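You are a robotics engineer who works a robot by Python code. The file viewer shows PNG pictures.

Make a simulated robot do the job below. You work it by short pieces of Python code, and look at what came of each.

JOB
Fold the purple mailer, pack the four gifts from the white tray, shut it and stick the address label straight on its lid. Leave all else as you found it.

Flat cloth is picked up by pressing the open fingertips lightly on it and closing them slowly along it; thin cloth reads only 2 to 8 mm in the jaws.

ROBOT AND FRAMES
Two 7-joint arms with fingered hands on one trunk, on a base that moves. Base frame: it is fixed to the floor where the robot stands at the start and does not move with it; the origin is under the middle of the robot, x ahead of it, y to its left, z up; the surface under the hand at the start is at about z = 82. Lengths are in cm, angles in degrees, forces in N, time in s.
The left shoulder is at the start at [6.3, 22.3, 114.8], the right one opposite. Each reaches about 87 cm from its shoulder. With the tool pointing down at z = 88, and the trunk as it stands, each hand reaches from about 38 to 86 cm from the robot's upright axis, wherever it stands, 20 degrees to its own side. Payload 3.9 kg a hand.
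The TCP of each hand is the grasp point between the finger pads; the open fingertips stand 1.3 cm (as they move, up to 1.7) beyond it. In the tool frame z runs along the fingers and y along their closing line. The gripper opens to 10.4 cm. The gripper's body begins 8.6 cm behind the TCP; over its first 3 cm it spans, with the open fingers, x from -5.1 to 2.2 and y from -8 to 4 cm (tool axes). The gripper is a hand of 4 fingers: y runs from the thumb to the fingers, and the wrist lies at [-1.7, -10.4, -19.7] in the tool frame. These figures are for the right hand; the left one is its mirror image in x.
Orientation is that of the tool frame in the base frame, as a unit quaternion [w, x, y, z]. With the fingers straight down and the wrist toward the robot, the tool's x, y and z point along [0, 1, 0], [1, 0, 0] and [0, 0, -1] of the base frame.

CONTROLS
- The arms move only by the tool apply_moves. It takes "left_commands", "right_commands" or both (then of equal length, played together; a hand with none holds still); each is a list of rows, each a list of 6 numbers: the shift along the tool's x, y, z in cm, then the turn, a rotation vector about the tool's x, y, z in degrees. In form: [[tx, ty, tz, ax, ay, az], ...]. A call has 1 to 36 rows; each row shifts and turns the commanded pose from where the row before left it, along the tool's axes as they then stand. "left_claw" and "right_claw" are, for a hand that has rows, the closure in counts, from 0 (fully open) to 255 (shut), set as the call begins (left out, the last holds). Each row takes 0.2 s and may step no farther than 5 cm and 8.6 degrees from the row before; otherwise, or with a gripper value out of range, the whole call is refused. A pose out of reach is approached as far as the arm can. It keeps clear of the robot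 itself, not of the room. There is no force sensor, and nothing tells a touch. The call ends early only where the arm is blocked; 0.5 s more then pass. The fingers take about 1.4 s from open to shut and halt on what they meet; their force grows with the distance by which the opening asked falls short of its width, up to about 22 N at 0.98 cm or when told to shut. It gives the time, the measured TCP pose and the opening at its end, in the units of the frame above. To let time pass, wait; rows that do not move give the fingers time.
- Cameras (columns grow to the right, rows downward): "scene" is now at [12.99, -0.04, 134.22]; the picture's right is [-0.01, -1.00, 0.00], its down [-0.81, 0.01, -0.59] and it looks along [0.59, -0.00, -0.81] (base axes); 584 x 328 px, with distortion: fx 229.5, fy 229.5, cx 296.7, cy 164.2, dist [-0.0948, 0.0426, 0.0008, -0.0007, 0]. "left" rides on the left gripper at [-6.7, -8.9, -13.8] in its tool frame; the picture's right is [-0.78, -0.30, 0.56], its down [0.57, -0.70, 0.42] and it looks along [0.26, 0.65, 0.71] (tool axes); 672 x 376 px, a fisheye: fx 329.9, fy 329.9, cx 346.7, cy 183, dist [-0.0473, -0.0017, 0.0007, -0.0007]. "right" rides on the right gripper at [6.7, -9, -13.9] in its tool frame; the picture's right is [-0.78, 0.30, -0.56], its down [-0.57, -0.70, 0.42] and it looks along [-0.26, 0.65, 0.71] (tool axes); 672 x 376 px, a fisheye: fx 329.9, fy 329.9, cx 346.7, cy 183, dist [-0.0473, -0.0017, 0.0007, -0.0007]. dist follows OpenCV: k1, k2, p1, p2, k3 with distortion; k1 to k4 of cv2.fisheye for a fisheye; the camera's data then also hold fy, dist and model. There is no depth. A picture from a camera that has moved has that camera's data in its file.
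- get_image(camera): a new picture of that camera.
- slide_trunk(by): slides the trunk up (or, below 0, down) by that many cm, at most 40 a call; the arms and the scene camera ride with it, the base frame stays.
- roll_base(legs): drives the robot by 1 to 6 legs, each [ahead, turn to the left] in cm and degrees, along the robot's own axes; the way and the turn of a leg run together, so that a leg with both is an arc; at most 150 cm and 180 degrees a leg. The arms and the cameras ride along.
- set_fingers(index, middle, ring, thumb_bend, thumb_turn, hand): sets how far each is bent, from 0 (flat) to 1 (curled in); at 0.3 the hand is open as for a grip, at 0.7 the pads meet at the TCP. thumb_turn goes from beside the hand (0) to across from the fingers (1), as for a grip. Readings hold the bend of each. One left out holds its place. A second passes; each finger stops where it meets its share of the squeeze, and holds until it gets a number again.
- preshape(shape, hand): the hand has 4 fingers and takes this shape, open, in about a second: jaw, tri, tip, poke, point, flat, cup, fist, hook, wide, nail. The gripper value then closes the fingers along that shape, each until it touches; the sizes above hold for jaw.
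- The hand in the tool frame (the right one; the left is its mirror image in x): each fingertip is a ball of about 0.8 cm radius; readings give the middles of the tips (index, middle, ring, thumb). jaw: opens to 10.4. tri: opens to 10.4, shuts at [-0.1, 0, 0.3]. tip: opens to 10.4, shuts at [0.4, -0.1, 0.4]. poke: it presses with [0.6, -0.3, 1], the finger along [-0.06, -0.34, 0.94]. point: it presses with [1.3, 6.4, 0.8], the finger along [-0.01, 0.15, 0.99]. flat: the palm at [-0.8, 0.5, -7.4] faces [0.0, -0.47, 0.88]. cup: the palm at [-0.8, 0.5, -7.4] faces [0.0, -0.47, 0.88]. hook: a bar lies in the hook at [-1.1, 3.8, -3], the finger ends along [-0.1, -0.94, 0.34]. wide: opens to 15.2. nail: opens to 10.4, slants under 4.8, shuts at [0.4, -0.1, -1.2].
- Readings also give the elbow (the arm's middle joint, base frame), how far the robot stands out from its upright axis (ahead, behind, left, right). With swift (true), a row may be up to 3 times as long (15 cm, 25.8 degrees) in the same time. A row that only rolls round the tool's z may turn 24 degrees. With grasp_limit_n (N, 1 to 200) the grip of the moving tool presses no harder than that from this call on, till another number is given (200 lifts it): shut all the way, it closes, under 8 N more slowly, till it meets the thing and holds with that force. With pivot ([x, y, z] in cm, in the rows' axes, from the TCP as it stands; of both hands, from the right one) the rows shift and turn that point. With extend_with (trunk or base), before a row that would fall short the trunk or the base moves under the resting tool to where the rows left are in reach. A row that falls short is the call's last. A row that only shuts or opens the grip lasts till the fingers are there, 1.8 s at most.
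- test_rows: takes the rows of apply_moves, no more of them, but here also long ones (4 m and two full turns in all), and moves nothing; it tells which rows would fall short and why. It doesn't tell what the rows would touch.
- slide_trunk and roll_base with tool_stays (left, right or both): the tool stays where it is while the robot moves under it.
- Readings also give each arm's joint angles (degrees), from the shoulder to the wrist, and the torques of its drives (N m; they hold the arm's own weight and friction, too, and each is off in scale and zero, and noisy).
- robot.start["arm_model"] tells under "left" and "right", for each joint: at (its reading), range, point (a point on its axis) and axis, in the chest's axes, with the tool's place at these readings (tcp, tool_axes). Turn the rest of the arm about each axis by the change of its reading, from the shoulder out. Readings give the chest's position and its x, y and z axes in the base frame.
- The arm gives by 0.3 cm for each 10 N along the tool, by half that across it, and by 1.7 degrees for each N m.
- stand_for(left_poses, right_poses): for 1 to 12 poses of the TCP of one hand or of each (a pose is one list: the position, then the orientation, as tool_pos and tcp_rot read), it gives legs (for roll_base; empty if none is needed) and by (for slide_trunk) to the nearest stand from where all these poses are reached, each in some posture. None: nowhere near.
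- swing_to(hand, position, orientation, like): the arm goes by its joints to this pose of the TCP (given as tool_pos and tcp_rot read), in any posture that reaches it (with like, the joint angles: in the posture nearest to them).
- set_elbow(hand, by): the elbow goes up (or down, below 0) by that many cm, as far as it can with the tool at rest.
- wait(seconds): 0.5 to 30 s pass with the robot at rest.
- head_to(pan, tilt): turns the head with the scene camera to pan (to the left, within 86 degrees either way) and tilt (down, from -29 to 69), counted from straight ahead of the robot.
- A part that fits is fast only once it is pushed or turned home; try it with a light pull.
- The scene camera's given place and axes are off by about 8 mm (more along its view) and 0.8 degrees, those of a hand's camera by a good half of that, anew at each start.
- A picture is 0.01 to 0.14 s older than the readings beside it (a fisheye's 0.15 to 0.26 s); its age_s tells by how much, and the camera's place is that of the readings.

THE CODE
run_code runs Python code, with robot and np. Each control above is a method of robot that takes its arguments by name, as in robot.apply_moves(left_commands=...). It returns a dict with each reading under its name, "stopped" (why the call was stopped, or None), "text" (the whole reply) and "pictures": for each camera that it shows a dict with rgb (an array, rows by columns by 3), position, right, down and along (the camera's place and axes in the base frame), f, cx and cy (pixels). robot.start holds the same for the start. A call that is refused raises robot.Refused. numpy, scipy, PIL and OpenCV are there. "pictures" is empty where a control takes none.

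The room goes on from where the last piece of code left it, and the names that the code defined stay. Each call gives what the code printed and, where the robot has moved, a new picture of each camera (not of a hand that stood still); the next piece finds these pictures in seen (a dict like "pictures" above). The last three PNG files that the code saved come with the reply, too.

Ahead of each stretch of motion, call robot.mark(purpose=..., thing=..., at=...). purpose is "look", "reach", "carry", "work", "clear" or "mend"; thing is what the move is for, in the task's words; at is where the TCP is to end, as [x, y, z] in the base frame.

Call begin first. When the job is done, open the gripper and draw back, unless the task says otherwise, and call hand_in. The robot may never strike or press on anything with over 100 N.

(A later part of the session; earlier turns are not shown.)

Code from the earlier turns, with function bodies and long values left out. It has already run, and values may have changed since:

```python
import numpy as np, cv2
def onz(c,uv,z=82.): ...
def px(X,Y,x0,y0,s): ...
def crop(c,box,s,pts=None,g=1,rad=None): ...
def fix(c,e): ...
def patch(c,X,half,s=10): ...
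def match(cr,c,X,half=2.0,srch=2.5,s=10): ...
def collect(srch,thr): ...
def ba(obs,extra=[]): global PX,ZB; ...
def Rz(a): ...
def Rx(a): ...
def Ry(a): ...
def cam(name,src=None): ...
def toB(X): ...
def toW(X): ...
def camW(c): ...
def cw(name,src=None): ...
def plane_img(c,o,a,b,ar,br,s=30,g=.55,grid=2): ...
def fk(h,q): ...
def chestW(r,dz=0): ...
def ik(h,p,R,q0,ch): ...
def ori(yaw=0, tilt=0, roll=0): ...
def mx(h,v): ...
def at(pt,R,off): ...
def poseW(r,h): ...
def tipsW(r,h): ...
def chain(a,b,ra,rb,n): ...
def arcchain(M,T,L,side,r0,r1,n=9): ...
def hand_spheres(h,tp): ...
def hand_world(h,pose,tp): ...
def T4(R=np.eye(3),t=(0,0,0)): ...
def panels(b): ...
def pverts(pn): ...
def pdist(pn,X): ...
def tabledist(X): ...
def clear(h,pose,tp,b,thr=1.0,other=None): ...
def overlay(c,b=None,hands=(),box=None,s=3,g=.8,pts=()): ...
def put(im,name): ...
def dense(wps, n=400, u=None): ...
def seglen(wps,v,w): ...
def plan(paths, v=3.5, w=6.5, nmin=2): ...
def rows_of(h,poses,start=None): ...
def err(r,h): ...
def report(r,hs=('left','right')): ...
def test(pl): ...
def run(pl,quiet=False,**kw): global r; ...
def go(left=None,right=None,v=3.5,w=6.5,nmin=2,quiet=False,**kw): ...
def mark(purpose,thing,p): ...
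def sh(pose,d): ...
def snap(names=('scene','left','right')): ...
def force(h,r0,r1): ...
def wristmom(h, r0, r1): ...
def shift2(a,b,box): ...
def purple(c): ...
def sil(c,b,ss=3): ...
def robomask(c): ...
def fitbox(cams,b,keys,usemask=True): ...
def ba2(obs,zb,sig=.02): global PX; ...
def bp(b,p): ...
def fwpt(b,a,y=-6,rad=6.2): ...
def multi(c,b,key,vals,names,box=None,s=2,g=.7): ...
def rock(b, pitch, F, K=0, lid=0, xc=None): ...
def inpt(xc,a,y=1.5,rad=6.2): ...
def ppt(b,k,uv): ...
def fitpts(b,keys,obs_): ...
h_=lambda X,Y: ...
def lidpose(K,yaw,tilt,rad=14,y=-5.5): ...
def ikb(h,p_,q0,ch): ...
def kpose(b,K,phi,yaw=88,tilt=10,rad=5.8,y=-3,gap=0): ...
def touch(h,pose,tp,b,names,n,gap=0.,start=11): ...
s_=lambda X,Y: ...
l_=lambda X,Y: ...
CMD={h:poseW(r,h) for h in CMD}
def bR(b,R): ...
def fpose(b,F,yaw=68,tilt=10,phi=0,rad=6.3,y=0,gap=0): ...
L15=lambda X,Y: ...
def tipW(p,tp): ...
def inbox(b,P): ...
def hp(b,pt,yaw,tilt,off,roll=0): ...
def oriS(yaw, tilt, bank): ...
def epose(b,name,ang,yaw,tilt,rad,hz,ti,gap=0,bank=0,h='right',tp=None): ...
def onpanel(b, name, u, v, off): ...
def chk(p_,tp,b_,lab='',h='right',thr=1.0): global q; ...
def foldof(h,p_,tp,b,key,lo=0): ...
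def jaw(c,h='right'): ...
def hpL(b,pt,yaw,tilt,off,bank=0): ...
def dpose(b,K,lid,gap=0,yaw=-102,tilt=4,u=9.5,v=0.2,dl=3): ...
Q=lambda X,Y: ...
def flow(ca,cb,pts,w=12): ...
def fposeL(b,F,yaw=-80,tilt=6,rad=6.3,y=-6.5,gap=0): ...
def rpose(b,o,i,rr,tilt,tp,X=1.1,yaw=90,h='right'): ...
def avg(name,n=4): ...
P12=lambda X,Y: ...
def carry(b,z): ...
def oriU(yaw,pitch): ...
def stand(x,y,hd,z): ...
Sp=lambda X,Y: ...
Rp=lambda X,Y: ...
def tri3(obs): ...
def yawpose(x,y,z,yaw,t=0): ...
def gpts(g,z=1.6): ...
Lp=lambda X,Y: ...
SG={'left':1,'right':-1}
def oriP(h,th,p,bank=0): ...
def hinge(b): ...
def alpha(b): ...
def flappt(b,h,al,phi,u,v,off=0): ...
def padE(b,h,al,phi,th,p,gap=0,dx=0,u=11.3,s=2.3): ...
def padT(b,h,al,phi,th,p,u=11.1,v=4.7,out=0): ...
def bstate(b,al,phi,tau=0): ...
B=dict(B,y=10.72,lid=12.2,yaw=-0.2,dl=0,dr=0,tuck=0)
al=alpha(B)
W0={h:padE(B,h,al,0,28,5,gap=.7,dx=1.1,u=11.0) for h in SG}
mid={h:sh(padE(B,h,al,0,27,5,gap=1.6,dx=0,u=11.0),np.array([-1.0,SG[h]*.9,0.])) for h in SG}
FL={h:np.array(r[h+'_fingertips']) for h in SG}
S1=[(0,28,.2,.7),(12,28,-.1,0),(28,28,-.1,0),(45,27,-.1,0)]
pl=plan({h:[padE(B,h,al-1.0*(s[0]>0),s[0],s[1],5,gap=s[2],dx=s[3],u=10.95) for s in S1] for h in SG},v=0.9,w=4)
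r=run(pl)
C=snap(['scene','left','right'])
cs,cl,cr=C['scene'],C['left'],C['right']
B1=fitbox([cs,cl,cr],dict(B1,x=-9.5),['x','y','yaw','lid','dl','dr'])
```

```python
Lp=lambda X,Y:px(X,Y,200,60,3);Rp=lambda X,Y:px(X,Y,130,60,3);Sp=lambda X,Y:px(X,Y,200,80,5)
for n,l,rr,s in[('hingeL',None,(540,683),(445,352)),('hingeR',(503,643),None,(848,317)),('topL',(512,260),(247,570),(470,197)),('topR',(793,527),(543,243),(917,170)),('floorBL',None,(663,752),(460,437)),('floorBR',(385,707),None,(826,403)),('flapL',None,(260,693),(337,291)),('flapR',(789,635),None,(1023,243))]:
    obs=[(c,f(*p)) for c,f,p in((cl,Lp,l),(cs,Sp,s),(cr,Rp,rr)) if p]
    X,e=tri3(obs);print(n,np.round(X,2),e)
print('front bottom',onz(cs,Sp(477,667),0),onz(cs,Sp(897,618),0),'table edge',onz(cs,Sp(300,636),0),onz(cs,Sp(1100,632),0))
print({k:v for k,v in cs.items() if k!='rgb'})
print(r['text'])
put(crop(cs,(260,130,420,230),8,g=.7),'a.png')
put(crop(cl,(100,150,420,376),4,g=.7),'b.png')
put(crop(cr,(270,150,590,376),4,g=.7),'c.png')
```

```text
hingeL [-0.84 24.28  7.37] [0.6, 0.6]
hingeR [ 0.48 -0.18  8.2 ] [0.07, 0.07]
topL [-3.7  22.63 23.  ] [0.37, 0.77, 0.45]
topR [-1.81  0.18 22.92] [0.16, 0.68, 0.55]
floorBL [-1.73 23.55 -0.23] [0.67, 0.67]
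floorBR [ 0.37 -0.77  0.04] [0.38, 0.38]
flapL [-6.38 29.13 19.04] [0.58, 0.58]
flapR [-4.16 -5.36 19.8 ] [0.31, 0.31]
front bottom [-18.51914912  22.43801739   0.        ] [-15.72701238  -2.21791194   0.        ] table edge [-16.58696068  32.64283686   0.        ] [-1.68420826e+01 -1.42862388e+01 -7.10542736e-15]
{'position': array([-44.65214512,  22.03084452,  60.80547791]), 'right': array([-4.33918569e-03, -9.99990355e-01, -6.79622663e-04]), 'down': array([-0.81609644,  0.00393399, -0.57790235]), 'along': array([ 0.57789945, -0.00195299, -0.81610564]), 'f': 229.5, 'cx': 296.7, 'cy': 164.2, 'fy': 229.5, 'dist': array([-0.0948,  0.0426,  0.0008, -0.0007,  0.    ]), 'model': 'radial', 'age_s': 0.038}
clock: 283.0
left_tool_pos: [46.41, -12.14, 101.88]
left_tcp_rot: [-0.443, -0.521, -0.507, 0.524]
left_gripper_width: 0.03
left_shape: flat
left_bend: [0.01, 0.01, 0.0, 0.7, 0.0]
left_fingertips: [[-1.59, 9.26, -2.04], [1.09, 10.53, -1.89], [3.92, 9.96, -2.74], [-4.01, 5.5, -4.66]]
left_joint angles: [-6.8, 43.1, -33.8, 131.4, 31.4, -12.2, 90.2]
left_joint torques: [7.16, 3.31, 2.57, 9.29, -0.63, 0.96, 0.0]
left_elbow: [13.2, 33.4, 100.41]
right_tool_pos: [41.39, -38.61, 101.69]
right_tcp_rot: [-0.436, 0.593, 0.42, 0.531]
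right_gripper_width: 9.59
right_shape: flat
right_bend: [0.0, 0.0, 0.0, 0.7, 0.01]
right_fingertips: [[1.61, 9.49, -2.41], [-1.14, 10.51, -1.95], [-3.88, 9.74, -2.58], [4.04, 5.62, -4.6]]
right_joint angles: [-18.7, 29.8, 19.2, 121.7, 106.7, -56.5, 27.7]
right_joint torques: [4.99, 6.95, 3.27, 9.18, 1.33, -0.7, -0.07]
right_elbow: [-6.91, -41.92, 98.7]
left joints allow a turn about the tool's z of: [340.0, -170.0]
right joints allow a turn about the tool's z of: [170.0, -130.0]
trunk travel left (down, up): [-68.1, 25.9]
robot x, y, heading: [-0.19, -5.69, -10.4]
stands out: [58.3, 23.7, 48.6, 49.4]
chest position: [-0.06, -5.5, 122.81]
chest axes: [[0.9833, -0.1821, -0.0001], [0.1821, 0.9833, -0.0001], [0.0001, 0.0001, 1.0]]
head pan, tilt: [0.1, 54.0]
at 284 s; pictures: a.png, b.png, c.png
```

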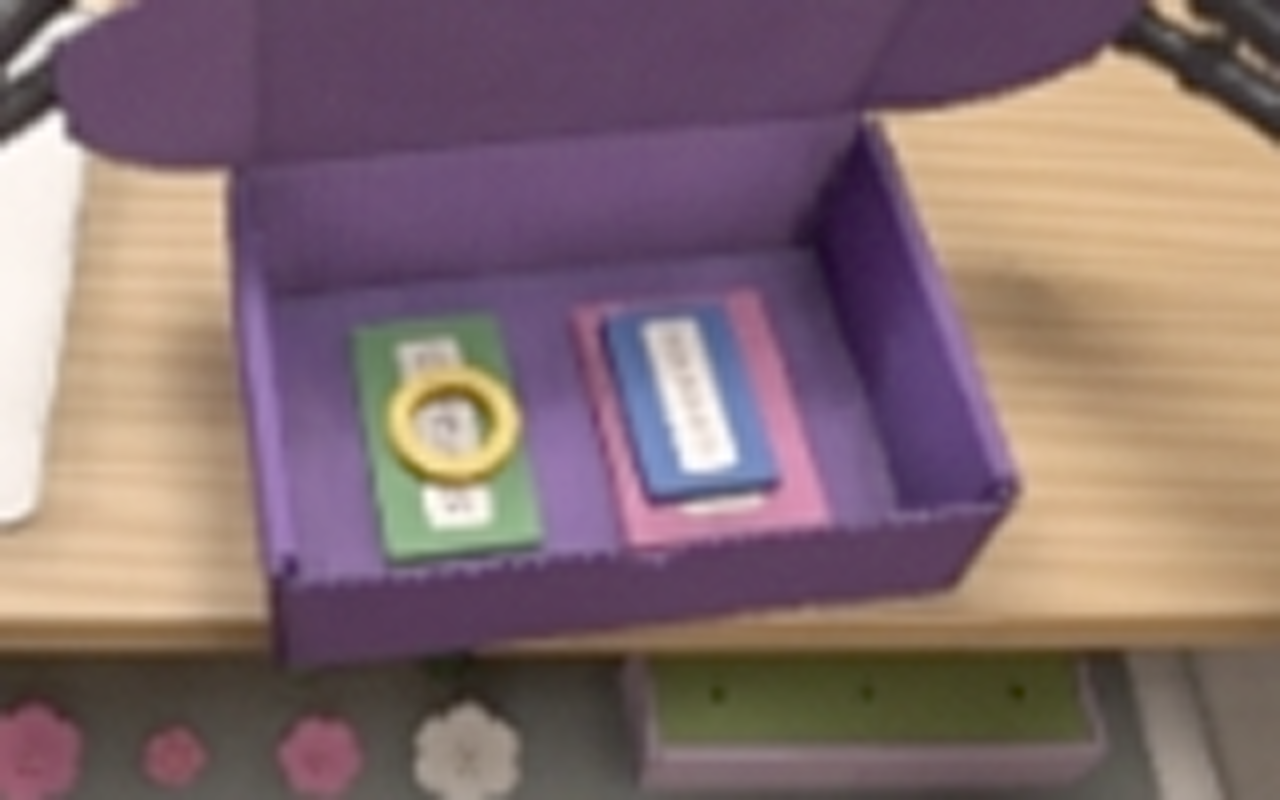

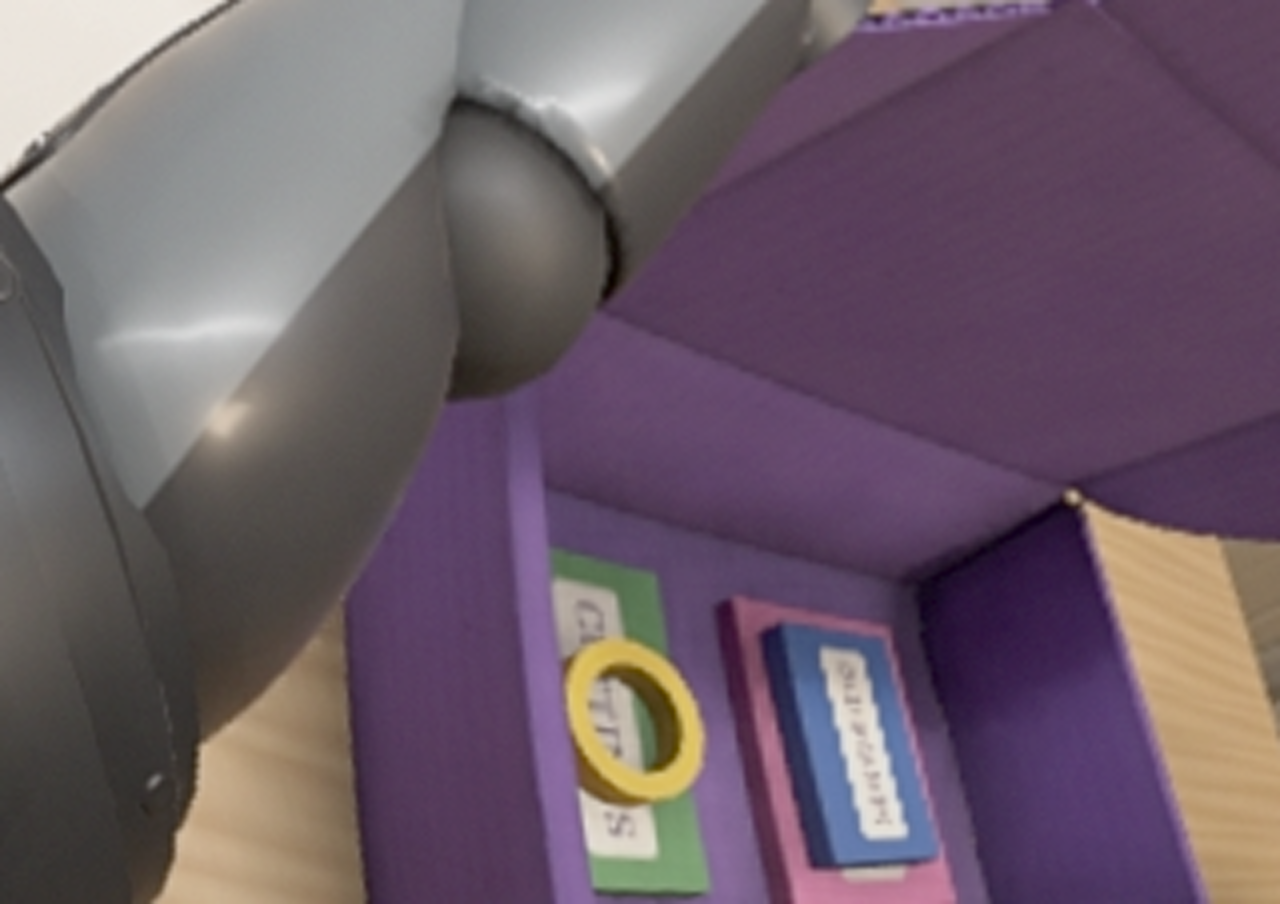

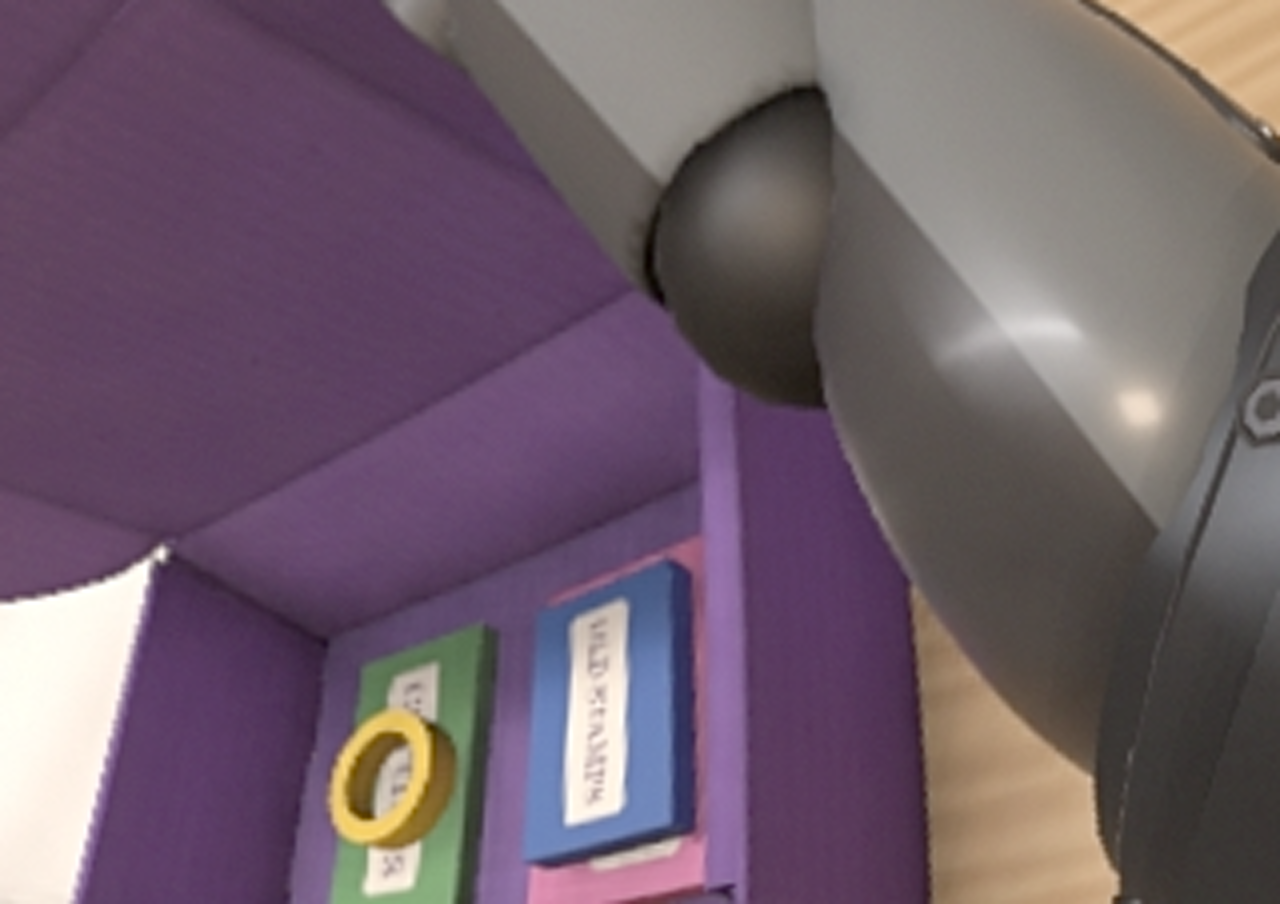

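```python
r=robot.wait(seconds=0.5)
for h in SG:
    P_,R_=poseW(r,h);print(h,np.round(P_-CMD[h][0],2),np.round(tipsW(r,h),2).tolist(),r[h+'_fingertips'],r[h+'_joint torques'])
cl=avg('left');cs=avg('scene');cr=avg('right')
B1=fitbox([cs,cl,cr],dict(B1,x=-9,yaw=6),['x','y','yaw','lid','dl','dr']);print(B1)
print(fitbox([cs],B1,['x','y','yaw','lid','dl','dr']))
put(overlay(cl,B1,box=(200,60,560,376),s=3),'a.png')
put(overlay(cr,B1,box=(130,60,490,376),s=3),'b.png')
put(overlay(cs,B1,box=(200,80,480,240),s=5),'c.png')
```

```text
left [-0.01 -0.04 -0.05] [[-0.82, 26.55, 20.69], [0.23, 26.55, 17.99], [-1.03, 26.58, 15.38], [-4.57, 28.75, 23.57]] [[-1.52, 9.29, -2.09], [1.09, 10.53, -1.89], [3.79, 9.46, -1.87], [-4.01, 5.5, -4.66]] [7.55, 5.49, 4.89, 7.1, -0.9, 1.01, -0.09]
right [ 0.06 -0.16  0.03] [[-0.7, -5.52, 20.83], [0.14, -5.25, 17.99], [-0.99, -5.52, 15.35], [-4.52, -7.31, 23.63]] [[1.61, 9.49, -2.41], [-1.14, 10.51, -1.95], [-3.87, 9.59, -2.18], [4.04, 5.62, -4.6]] [5.17, 8.49, 6.41, 7.04, 0.63, 0.33, -0.08]
{'x': -9.13, 'y': 11.11, 'yaw': 6.94, 'F': 87.32, 'K': 84.25, 'lid': 17.86, 'ol': 90, 'eKr': 90, 'eKl': 90, 'eFr': 90, 'eFl': 90, 'ir': 180, 'or': 90, 'dl': 18.86, 'il': 180, 'dr': 19.7, 'tuck': 0}
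{'x': -9.18, 'y': 11.26, 'yaw': 7.19, 'F': 87.32, 'K': 84.25, 'lid': 18.23, 'ol': 90, 'eKr': 90, 'eKl': 90, 'eFr': 90, 'eFl': 90, 'ir': 180, 'or': 90, 'dl': 11.08, 'il': 180, 'dr': 19.93, 'tuck': 0}
at 284 s; pictures: scene, a.png, b.png, c.png
```

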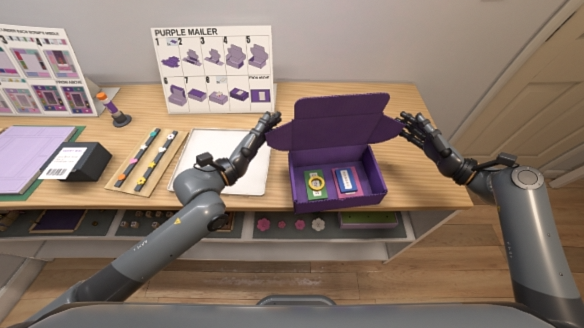

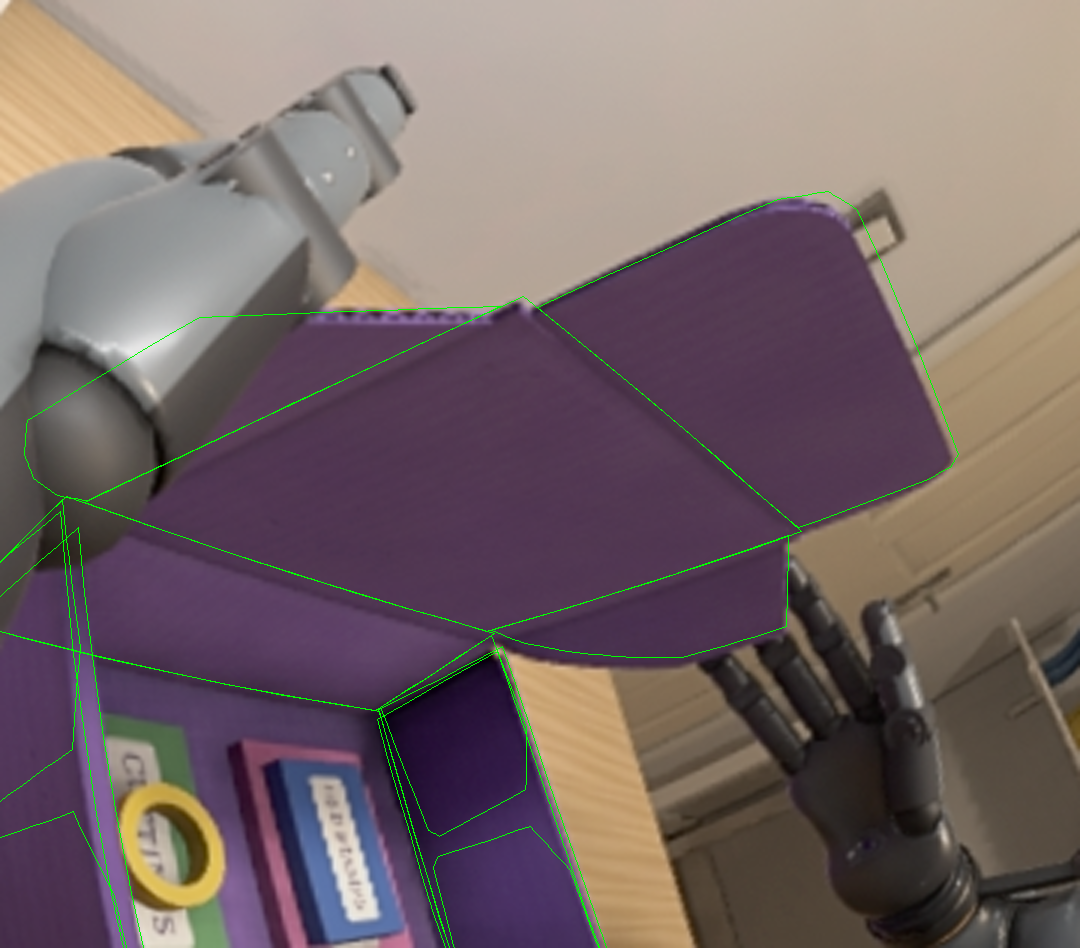

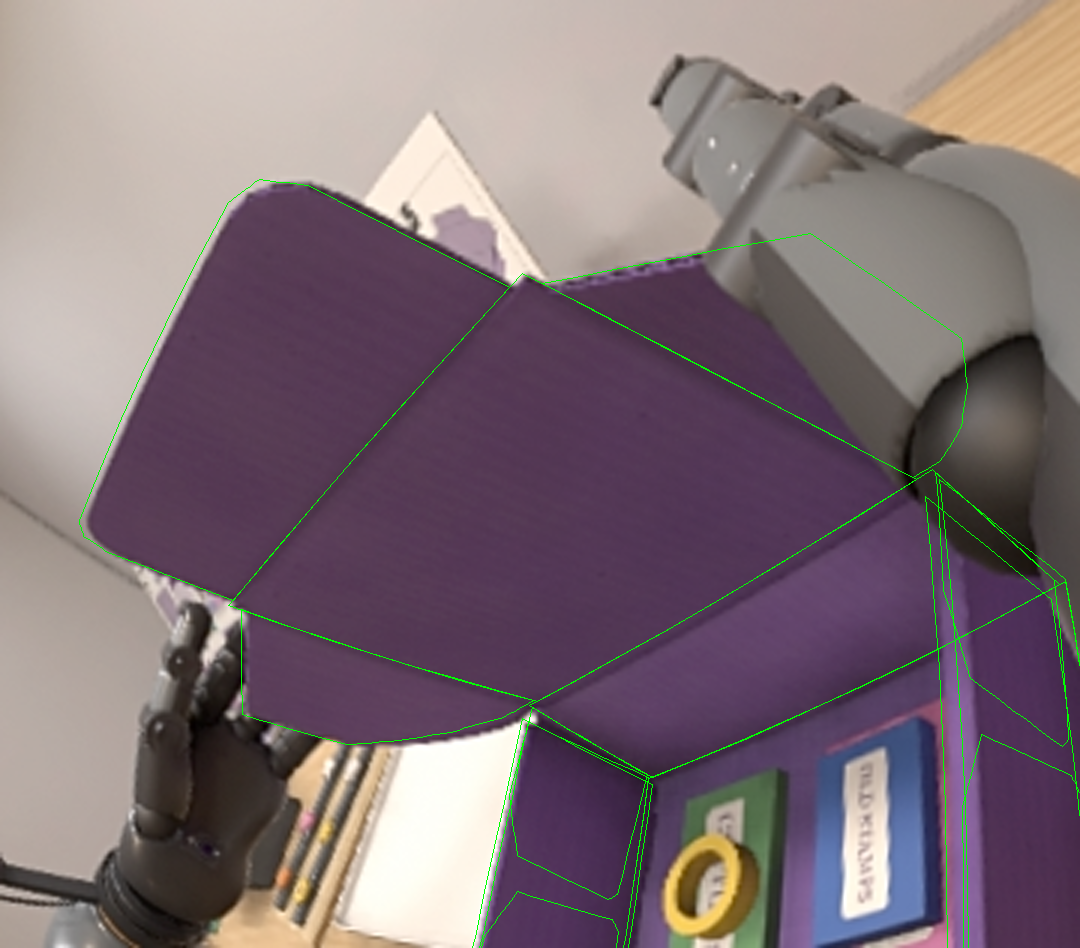

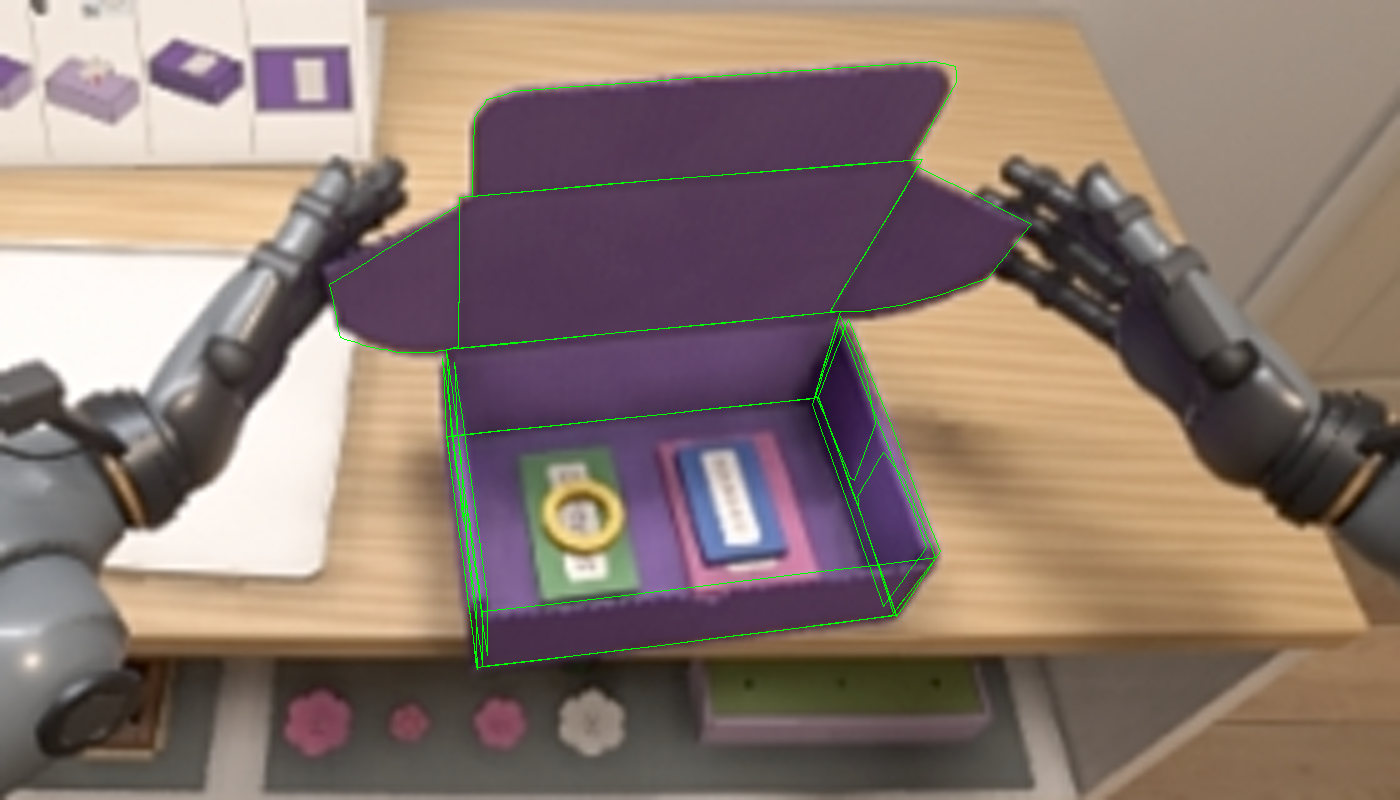

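```python
B=dict(B1,x=-9.15,y=11.15,yaw=7.05,lid=18,dl=11,dr=20);al=alpha(B);print(al)
FL={'left':np.array([[-1.6,9.4,-2.3],[1.09,10.53,-1.95],[3.85,9.7,-2.4],[-4.01,5.5,-4.66]]),'right':np.array([[1.61,9.49,-2.41],[-1.1,10.53,-1.95],[-3.88,9.7,-2.4],[4.04,5.62,-4.6]])}
def padT(b,h,al,phi,th,p,u=11.1,v=4.7,out=0,bank=0):
    return at(bp(b,flappt(b,h,al,phi,u,v,.87)+[0,SG[h]*out,0]),bR(b,oriP(h,th,p,bank)),FL[h][1])
for h in SG:
    E=bp(B,flappt(B,h,al,B['dl' if h=='left' else 'dr'],11,6.9));P_,R_=poseW(r,h);d=R_.T@(E-P_)-FL[h][1]
    print(h,'s',-d@[0,.857,.516],'normal',d@[0,-.516,.857],'x',d[0])
ch0=chestW(r)
for dz in(0,6,10):
  ch=(ch0[0]+[0,0,dz],ch0[1]);print('trunk',dz)
  for h in SG:
    ph0=B['dl' if h=='left' else 'dr']
    W=[padE(B,h,al,ph0,12,5,gap=.2,u=11,s=3.5),padE(B,h,al,ph0,0,5,gap=.2,u=11),padE(B,h,al,45,0,5,u=11),padE(B,h,al,75,0,5,u=11),padT(B,h,al,99,3,5),padT(B,h,60,99,8,15),padT(B,h,50,99,12,20),padT(B,h,41,99,15,25)]
    q=r[h+'_joint angles'];o=[]
    for p_ in plan({h:W},v=2,w=5)[h]:
        x=ik(h,*p_,q,ch);q=x[0];o.append((np.round(q).astype(int).tolist(),round(float(x[1]),2)))
    print(h,o[len(o)//3],o[2*len(o)//3],o[-1],max(k[1] for k in o))
```

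```text
77.75
left s 7.243899855760057 normal 0.12052888846293136 x 0.17141421390985068
right s 3.0650711086543527 normal 0.6016271281732858 x -0.06061301376167205
trunk 0
left ([-34, 1, -40, 125, -49, -14, 123], 0.0) ([-55, -14, -53, 121, -57, -2, 109], 0.0) ([-30, 19, -58, 136, -36, -38, 124], 0.0) 0.01
right ([-31, 16, 10, 138, 78, -39, 40], 0.0) ([-35, 0, 9, 144, 73, -59, 36], 1.26) ([-52, 84, 18, 141, 137, -9, 25], 0.0) 1.26
trunk 6
left ([-39, -8, -36, 118, -33, -3, 102], 0.0) ([-54, -15, -51, 119, -9, -1, 62], 0.0) ([-35, 16, -53, 126, -37, -26, 123], 0.0) 0.0
right ([-31, 14, 9, 129, 87, -38, 25], 0.0) ([-40, 16, 3, 138, 82, -41, 30], 0.0) ([-37, 13, 10, 137, 75, -63, 39], 0.0) 0.0
trunk 10
left ([-39, -9, -35, 115, -10, 0, 78], 0.0) ([-50, -12, -47, 118, 21, 0, 37], 0.0) ([-38, 11, -49, 119, -35, -18, 118], 0.0) 0.0
right ([-30, 13, 8, 123, 94, -39, 16], 0.0) ([-39, 21, 1, 131, 91, -34, 21], 0.0) ([-37, 19, 6, 131, 80, -55, 34], 0.0) 0.0
at 284 s; pictures: none, as the robot has not moved
```

```python
B=dict(B,dl=21,dr=22)
def pathA(h):
    s0={'left':5.0,'right':2.8}[h];t0={'left':18,'right':10}[h]
    return [padE(B,h,al,21,t0,5,gap=.15,u=11,s=s0),padE(B,h,al,21,2,5,gap=.1,u=11,s=2.5)]
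def pathB(h): return [padE(B,h,al,38,1,5,u=11,s=2.5),padE(B,h,al,56,1,5,u=11,s=2.5),padE(B,h,al,75,1,5,u=11,s=2.4),padT(B,h,al,99,4,5,v=4.6)]
def pathC(h): return [padT(B,h,62,99,8,14,v=4.6),padT(B,h,51,99,12,20,v=4.6),padT(B,h,41,99,15,25,v=4.6,bank=-4)]
pl=plan({h:pathA(h)+pathB(h)+pathC(h) for h in SG},v=2,w=6)
t=test(pl)
```

```text
15 rows: every row is in reach
left fingertips at the last pose, as now bent (base frame): [[42.9, -13.8, 96.8], [42.9, -13.5, 93.9], [40.9, -13.0, 91.8], [40.2, -12.4, 101.0]]
right fingertips at the last pose, as now bent (base frame): [[41.8, -36.6, 96.9], [41.6, -36.5, 93.9], [39.5, -36.6, 91.8], [38.8, -37.2, 101.0]]
at 284 s; pictures: scene
```

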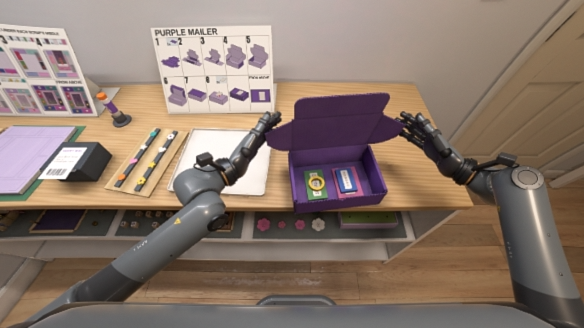

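```python
mark('mend','purple mailer dust flaps',pathA('left')[-1][0])
r=robot.slide_trunk(by=7,tool_stays='both')
print(r['stopped'])
for h in SG:
    P_,R_=poseW(r,h);print(h,np.round(P_-CMD[h][0],2),np.round(R_-CMD[h][1],3).tolist(),r[h+'_joint angles']);
OLD=dict(CMD)
for h in SG:CMD[h]=poseW(r,h)
pl=plan({h:pathA(h) for h in SG},v=1.3,w=5)
r=run(pl)
cl=avg('left');cs=avg('scene');cr=avg('right')
B1=fitbox([cs,cl,cr],B,['x','y','yaw','lid','dl','dr']);print(B1)
put(overlay(cl,B1,box=(160,60,520,376),s=3),'a.png')
put(overlay(cr,B1,box=(170,60,530,376),s=3),'b.png')
put(overlay(cs,B1,box=(200,100,480,260),s=5),'c.png')
```

```text
None
left [-0.02 -0.02 -0.07] [[0.003, 0.0, -0.002], [0.004, -0.002, 0.0], [-0.0, 0.003, -0.004]] [-5.0, 44.0, -39.6, 122.8, 45.9, -2.6, 74.6]
right [ 0.19 -0.1   0.  ] [[-0.002, -0.0, 0.005], [0.0, -0.005, -0.0], [0.0, 0.002, -0.001]] [-17.2, 25.8, 15.7, 111.5, 108.3, -59.3, 16.0]
left tcp [-11.95  23.26  19.83] err [0.22 0.53 0.06] [-0.1  0.2 -4.9] w 0.03 bend [0.01, 0.01, 0.0, 0.7, 0.0]
   tips [[-4.92, 29.76, 20.81], [-4.06, 30.33, 18.0], [-5.32, 30.33, 15.31], [-9.3, 30.1, 23.6]]
   q [-37.8, -3.0, -35.5, 125.6, 11.9, -10.4, 61.0] tq [1.65, -0.86, -2.58, 8.02, -0.69, 0.78, -0.06] elb [-65.  40.  23.]
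right tcp [-9.5  -0.89 20.05] err [-0.24 -0.07  0.27] [ 0.1 -0.1  1.4] w 9.59 bend [0.0, 0.0, 0.0, 0.7, 0.01]
   tips [[-1.35, -6.46, 21.06], [-0.46, -6.43, 18.23], [-1.58, -6.62, 15.59], [-5.52, -7.11, 23.86]]
   q [-26.0, 19.4, 10.3, 123.6, 94.2, -40.0, 23.4] tq [2.77, 4.95, 5.35, 8.25, 0.41, 0.49, -0.18] elb [-61.  -9.  23.]
{'x': -9.64, 'y': 11.25, 'yaw': 7.65, 'F': 87.32, 'K': 84.25, 'lid': 15.07, 'ol': 90, 'eKr': 90, 'eKl': 90, 'eFr': 90, 'eFl': 90, 'ir': 180, 'or': 90, 'dl': 14.5, 'il': 180, 'dr': 16.22, 'tuck': 0}
at 288 s; pictures: scene, right, left, a.png, b.png, c.png
```

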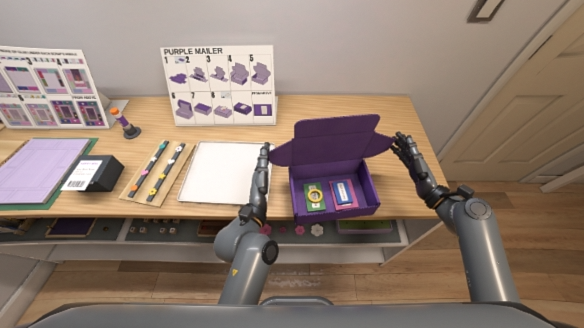

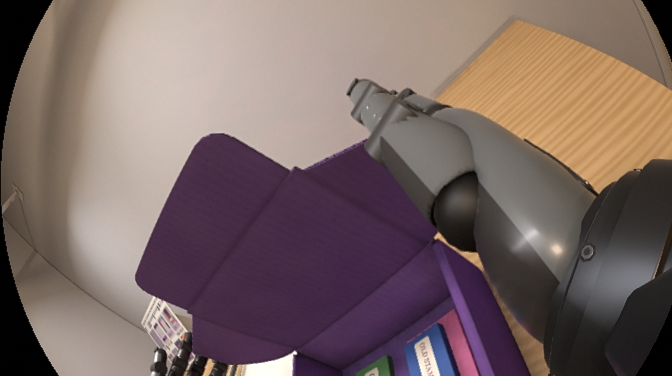

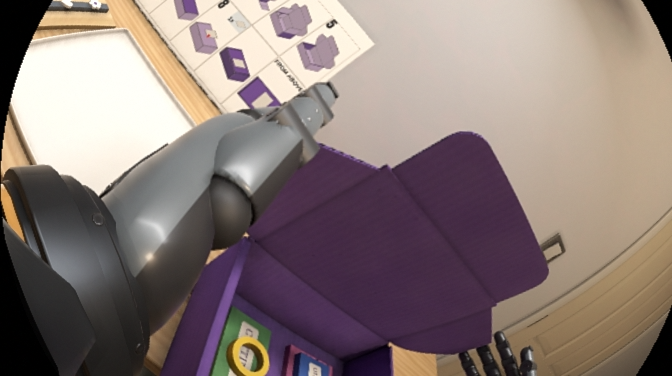

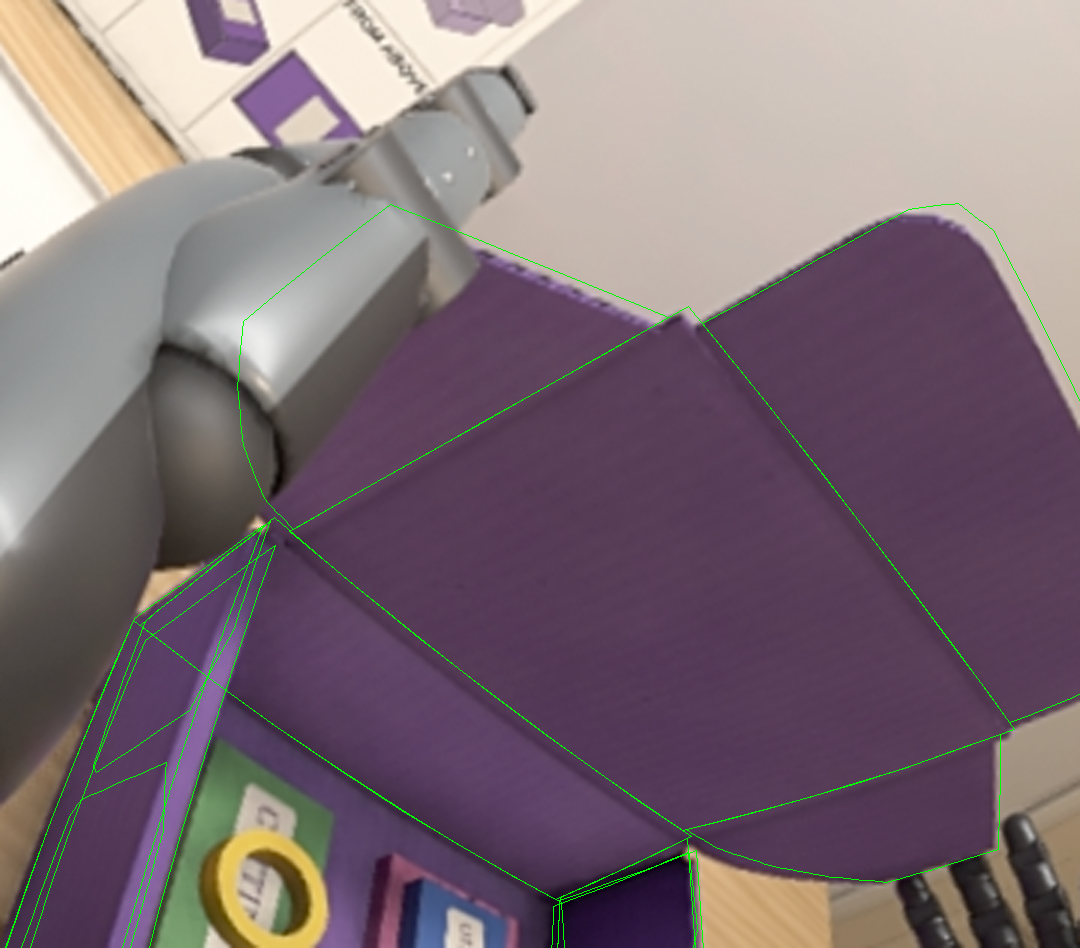

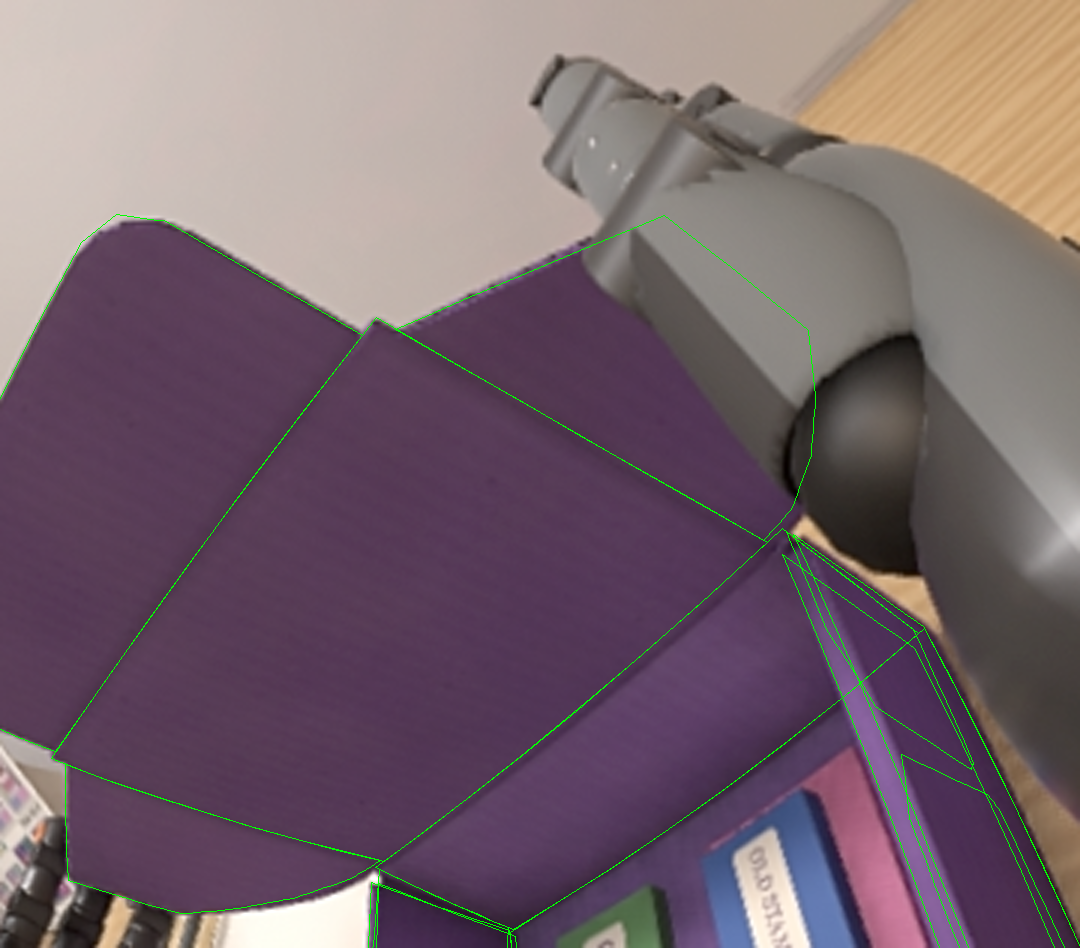

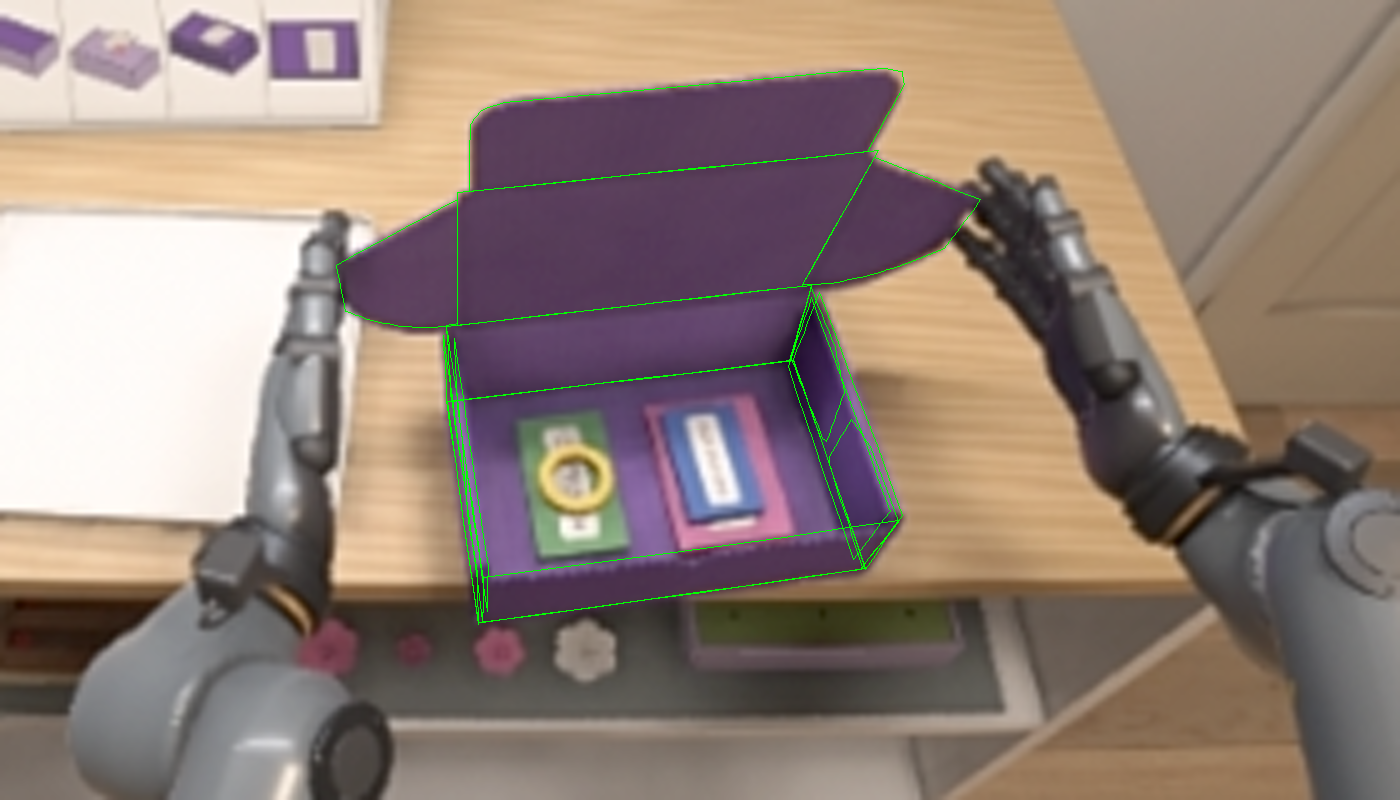

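```python
print(r['text'])
print(r['stopped'])
B=B1;al=alpha(B)
pl=plan({h:pathB(h)+pathC(h) for h in SG},v=1.5,w=6)
t=test(pl)
for s in[robot.start['arm_model']['left']]:print(s)
```

```text
clock: 288.2
left_tool_pos: [44.19, -12.74, 101.88]
left_tcp_rot: [0.553, 0.386, 0.611, -0.414]
left_gripper_width: 0.03
left_shape: flat
left_bend: [0.01, 0.01, 0.0, 0.7, 0.0]
left_fingertips: [[-1.63, 9.28, -1.98], [1.09, 10.53, -1.89], [3.88, 9.67, -2.42], [-4.01, 5.5, -4.66]]
left_joint angles: [-37.8, -3.0, -35.5, 125.6, 11.9, -10.4, 61.0]
left_joint torques: [1.65, -0.86, -2.58, 8.02, -0.69, 0.78, -0.06]
left_elbow: [-5.41, 13.48, 105.31]
left hand out of reach, approached as far as the arm can: row 7 (row 7: the arm would meet the robot's body; short by 0.3 cm and 3.0 degrees)
right_tool_pos: [42.33, -36.94, 102.1]
right_tcp_rot: [-0.364, 0.64, 0.334, 0.588]
right_gripper_width: 9.59
right_shape: flat
right_bend: [0.0, 0.0, 0.0, 0.7, 0.01]
right_fingertips: [[1.61, 9.49, -2.41], [-1.14, 10.51, -1.95], [-3.87, 9.73, -2.41], [4.04, 5.62, -4.6]]
right_joint angles: [-26.0, 19.4, 10.3, 123.6, 94.2, -40.0, 23.4]
right_joint torques: [2.77, 4.95, 5.35, 8.25, 0.41, 0.49, -0.18]
right_elbow: [-9.83, -36.07, 104.64]
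left joints allow a turn about the tool's z of: [310.0, 0.0]
right joints allow a turn about the tool's z of: [180.0, -190.0]
trunk travel left (down, up): [-75.0, 19.0]
robot x, y, heading: [-0.19, -5.69, -10.4]
stands out: [57.6, 23.8, 29.1, 43.6]
chest position: [-0.08, -5.55, 129.75]
chest axes: [[0.9833, -0.1822, -0.0001], [0.1822, 0.9833, -0.0004], [0.0002, 0.0003, 1.0]]
head pan, tilt: [0.1, 54.0]
None
12 rows: left hand would fall short: row 3, 4, 5, 6 (row 3: the arm would meet the robot's body; short by 1.1 cm and 0.0 degrees; another posture of the arm reaches the last pose; with extend_with the robot looks for a place from which the rows are in reach)
left fingertips at the last pose, as now bent (base frame): [[42.5, -13.2, 96.7], [42.5, -12.8, 93.8], [40.5, -12.2, 91.7], [39.9, -11.4, 100.9]]
right fingertips at the last pose, as now bent (base frame): [[41.1, -36.5, 96.8], [40.9, -36.5, 93.8], [38.9, -36.8, 91.7], [38.1, -37.3, 100.9]]
{'at': [-18.58, 59.29, 51.64, 110.62, 75.4, -90.04, -7.95], 'range': [[-66.0, 170.0], [-23.0, 147.0], [-147.0, 147.0], [2.0, 144.0], [-164.0, 164.0], [-115.0, 115.0], [-172.0, 172.0]], 'point': [[6.98, 15.34, 0.01], [6.33, 22.26, 0.11], [4.28, 29.62, -4.0], [1.75, 48.19, -12.22], [10.5, 52.55, -6.55], [28.15, 61.85, 6.77], [31.46, 61.85, 2.38]], 'axis': [[0.0, -0.9553, -0.2956], [0.9479, 0.0942, -0.3042], [0.2363, -0.8484, 0.4737], [0.6108, -0.2494, -0.7515], [-0.7905, -0.1382, -0.5966], [0.1105, -0.9904, 0.0831], [-0.6019, -0.0001, 0.7986]], 'slides': [False, False, False, False, False, False, False], 'tcp': [38.59, 60.17, -12.89], 'tool_axes': [[0.0, 1.0, 0.0001], [1.0, 0.0, 0.0001], [0.0001, 0.0001, -1.0]]}
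at 288 s; pictures: scene
```

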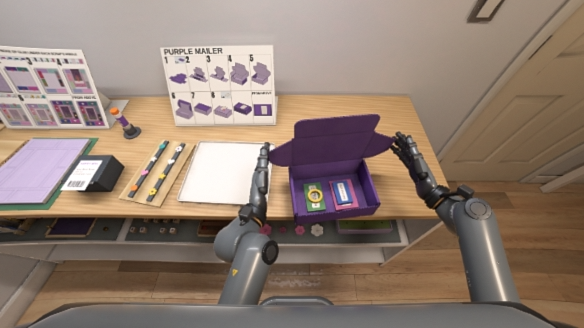

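```python
for h in SG:CMD[h]=poseW(r,h)
def pathB(h,p1,p2,th): return [padE(B,h,al,30,th+1,p1,u=11.3,s=2.6),padE(B,h,al,52,th,p2,u=11.4,s=2.7),padE(B,h,al,74,th,p2,u=11.5,s=2.7),padT(B,h,al,99,th+2,p2,u=10.3,v=4.5)]
def pathC(h,p2): return [padT(B,h,62,99,9,p2+3,u=10.3,v=4.5),padT(B,h,51,99,12,p2+6,u=10.3,v=4.5),padT(B,h,42,99,15,p2+8,u=10.3,v=4.5,bank=-4)]
for p1,p2,th in[(12,18,3),(15,24,3),(20,30,3)]:
    print(p1,p2,th)
    pl=plan({h:pathB(h,p1,p2,th)+pathC(h,p2) for h in SG},v=1.3,w=5)
    t=test(pl)
```

```text
12 18 3
14 rows: every row is in reach
left fingertips at the last pose, as now bent (base frame): [[43.1, -13.8, 96.4], [42.9, -13.4, 93.4], [40.9, -13.0, 91.3], [40.3, -12.3, 100.6]]
right fingertips at the last pose, as now bent (base frame): [[42.1, -36.5, 96.3], [41.8, -36.4, 93.3], [39.8, -36.7, 91.2], [39.2, -37.2, 100.4]]
15 24 3
14 rows: every row is in reach
left fingertips at the last pose, as now bent (base frame): [[43.3, -13.9, 96.4], [42.9, -13.4, 93.5], [40.7, -12.9, 91.6], [41.1, -12.6, 100.9]]
right fingertips at the last pose, as now bent (base frame): [[42.4, -36.4, 96.3], [41.8, -36.4, 93.3], [39.6, -36.7, 91.4], [40.0, -37.0, 100.7]]
20 30 3
16 rows: every row is in reach
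left fingertips at the last pose, as now bent (base frame): [[43.6, -14.0, 96.3], [42.9, -13.4, 93.5], [40.5, -12.9, 91.9], [41.8, -12.8, 101.0]]
right fingertips at the last pose, as now bent (base frame): [[42.7, -36.4, 96.2], [41.8, -36.4, 93.3], [39.4, -36.8, 91.7], [40.7, -36.8, 100.8]]
at 288 s; pictures: scene
```

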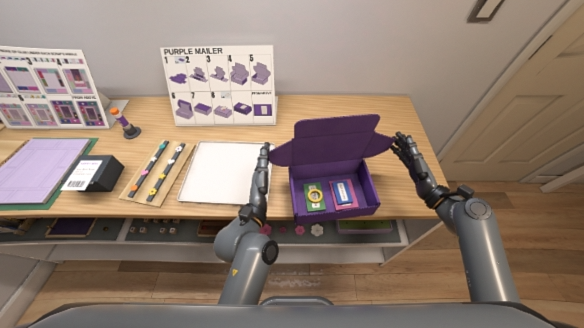

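```python
WB={h:[padE(B,h,al,24,3,13,u=11.2,s=2.5,dx=.0),padE(B,h,al,40,1,20,u=11.3,s=2.5,dx=.2),padE(B,h,al,56,1,24,u=11.4,s=2.6,dx=.3)] for h in SG}
pl=plan(WB,v=0.9,w=4)
t=test(pl)
if 'every row is in reach' in t:
    mark('work','purple mailer dust flaps',WB['left'][-1][0])
    pl={h:pl[h]+[pl[h][-1]] for h in SG}
    r=run(pl)
    cl=avg('left');cs=avg('scene');cr=avg('right')
    B1=fitbox([cs,cl,cr],dict(B,dl=52,dr=52),['x','y','yaw','lid','dl','dr']);print(B1)
    put(overlay(cl,B1,box=(160,60,520,376),s=3),'a.png')
    put(overlay(cr,B1,box=(170,60,530,376),s=3),'b.png')
    put(overlay(cs,B1,box=(200,100,480,260),s=5),'c.png')
```

```text
7 rows: every row is in reach
left fingertips at the last pose, as now bent (base frame): [[49.1, -9.7, 102.1], [49.1, -9.2, 99.2], [47.1, -9.0, 97.0], [46.0, -9.1, 106.3]]
right fingertips at the last pose, as now bent (base frame): [[47.7, -41.1, 102.0], [47.6, -41.2, 99.0], [45.6, -41.2, 96.8], [44.6, -40.9, 106.1]]
left tcp [-13.78  19.88  21.37] err [ 0.06  0.05 -0.13] [0.4 0.2 0.5] w 0.03 bend [0.01, 0.01, 0.01, 0.7, 0.0]
   tips [[-7.69, 27.27, 20.02], [-7.84, 27.85, 17.17], [-9.86, 27.38, 14.91], [-10.91, 27.11, 24.13]]
   q [-24.9, 12.4, -50.7, 126.0, -47.2, -41.3, 139.4] tq [3.12, -0.91, -1.66, 7.99, -1.04, 1.28, -0.09] elb [-61.  48.  21.]
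right tcp [-11.37   1.66  21.45] err [ 0.05 -0.2  -0.06] [-0.4 -0.1 -0.9] w 0.0 bend [0.0, 0.0, 0.0, 0.7, 0.01]
   tips [[-3.43, -4.29, 20.24], [-3.5, -4.81, 17.15], [-5.54, -4.74, 15.08], [-6.61, -4.57, 24.19]]
   q [-30.0, 24.4, 2.0, 138.1, 55.8, -43.8, 67.4] tq [2.45, 5.32, 2.21, 8.5, 0.47, 0.38, -0.08] elb [-63. -11.  24.]
{'x': -9.77, 'y': 11.15, 'yaw': 11.64, 'F': 87.32, 'K': 84.25, 'lid': 13.98, 'ol': 90, 'eKr': 90, 'eKl': 90, 'eFr': 90, 'eFl': 90, 'ir': 180, 'or': 90, 'dl': 55.43, 'il': 180, 'dr': 49.69, 'tuck': 0}
at 293 s; pictures: scene, right, left, a.png, b.png, c.png
```

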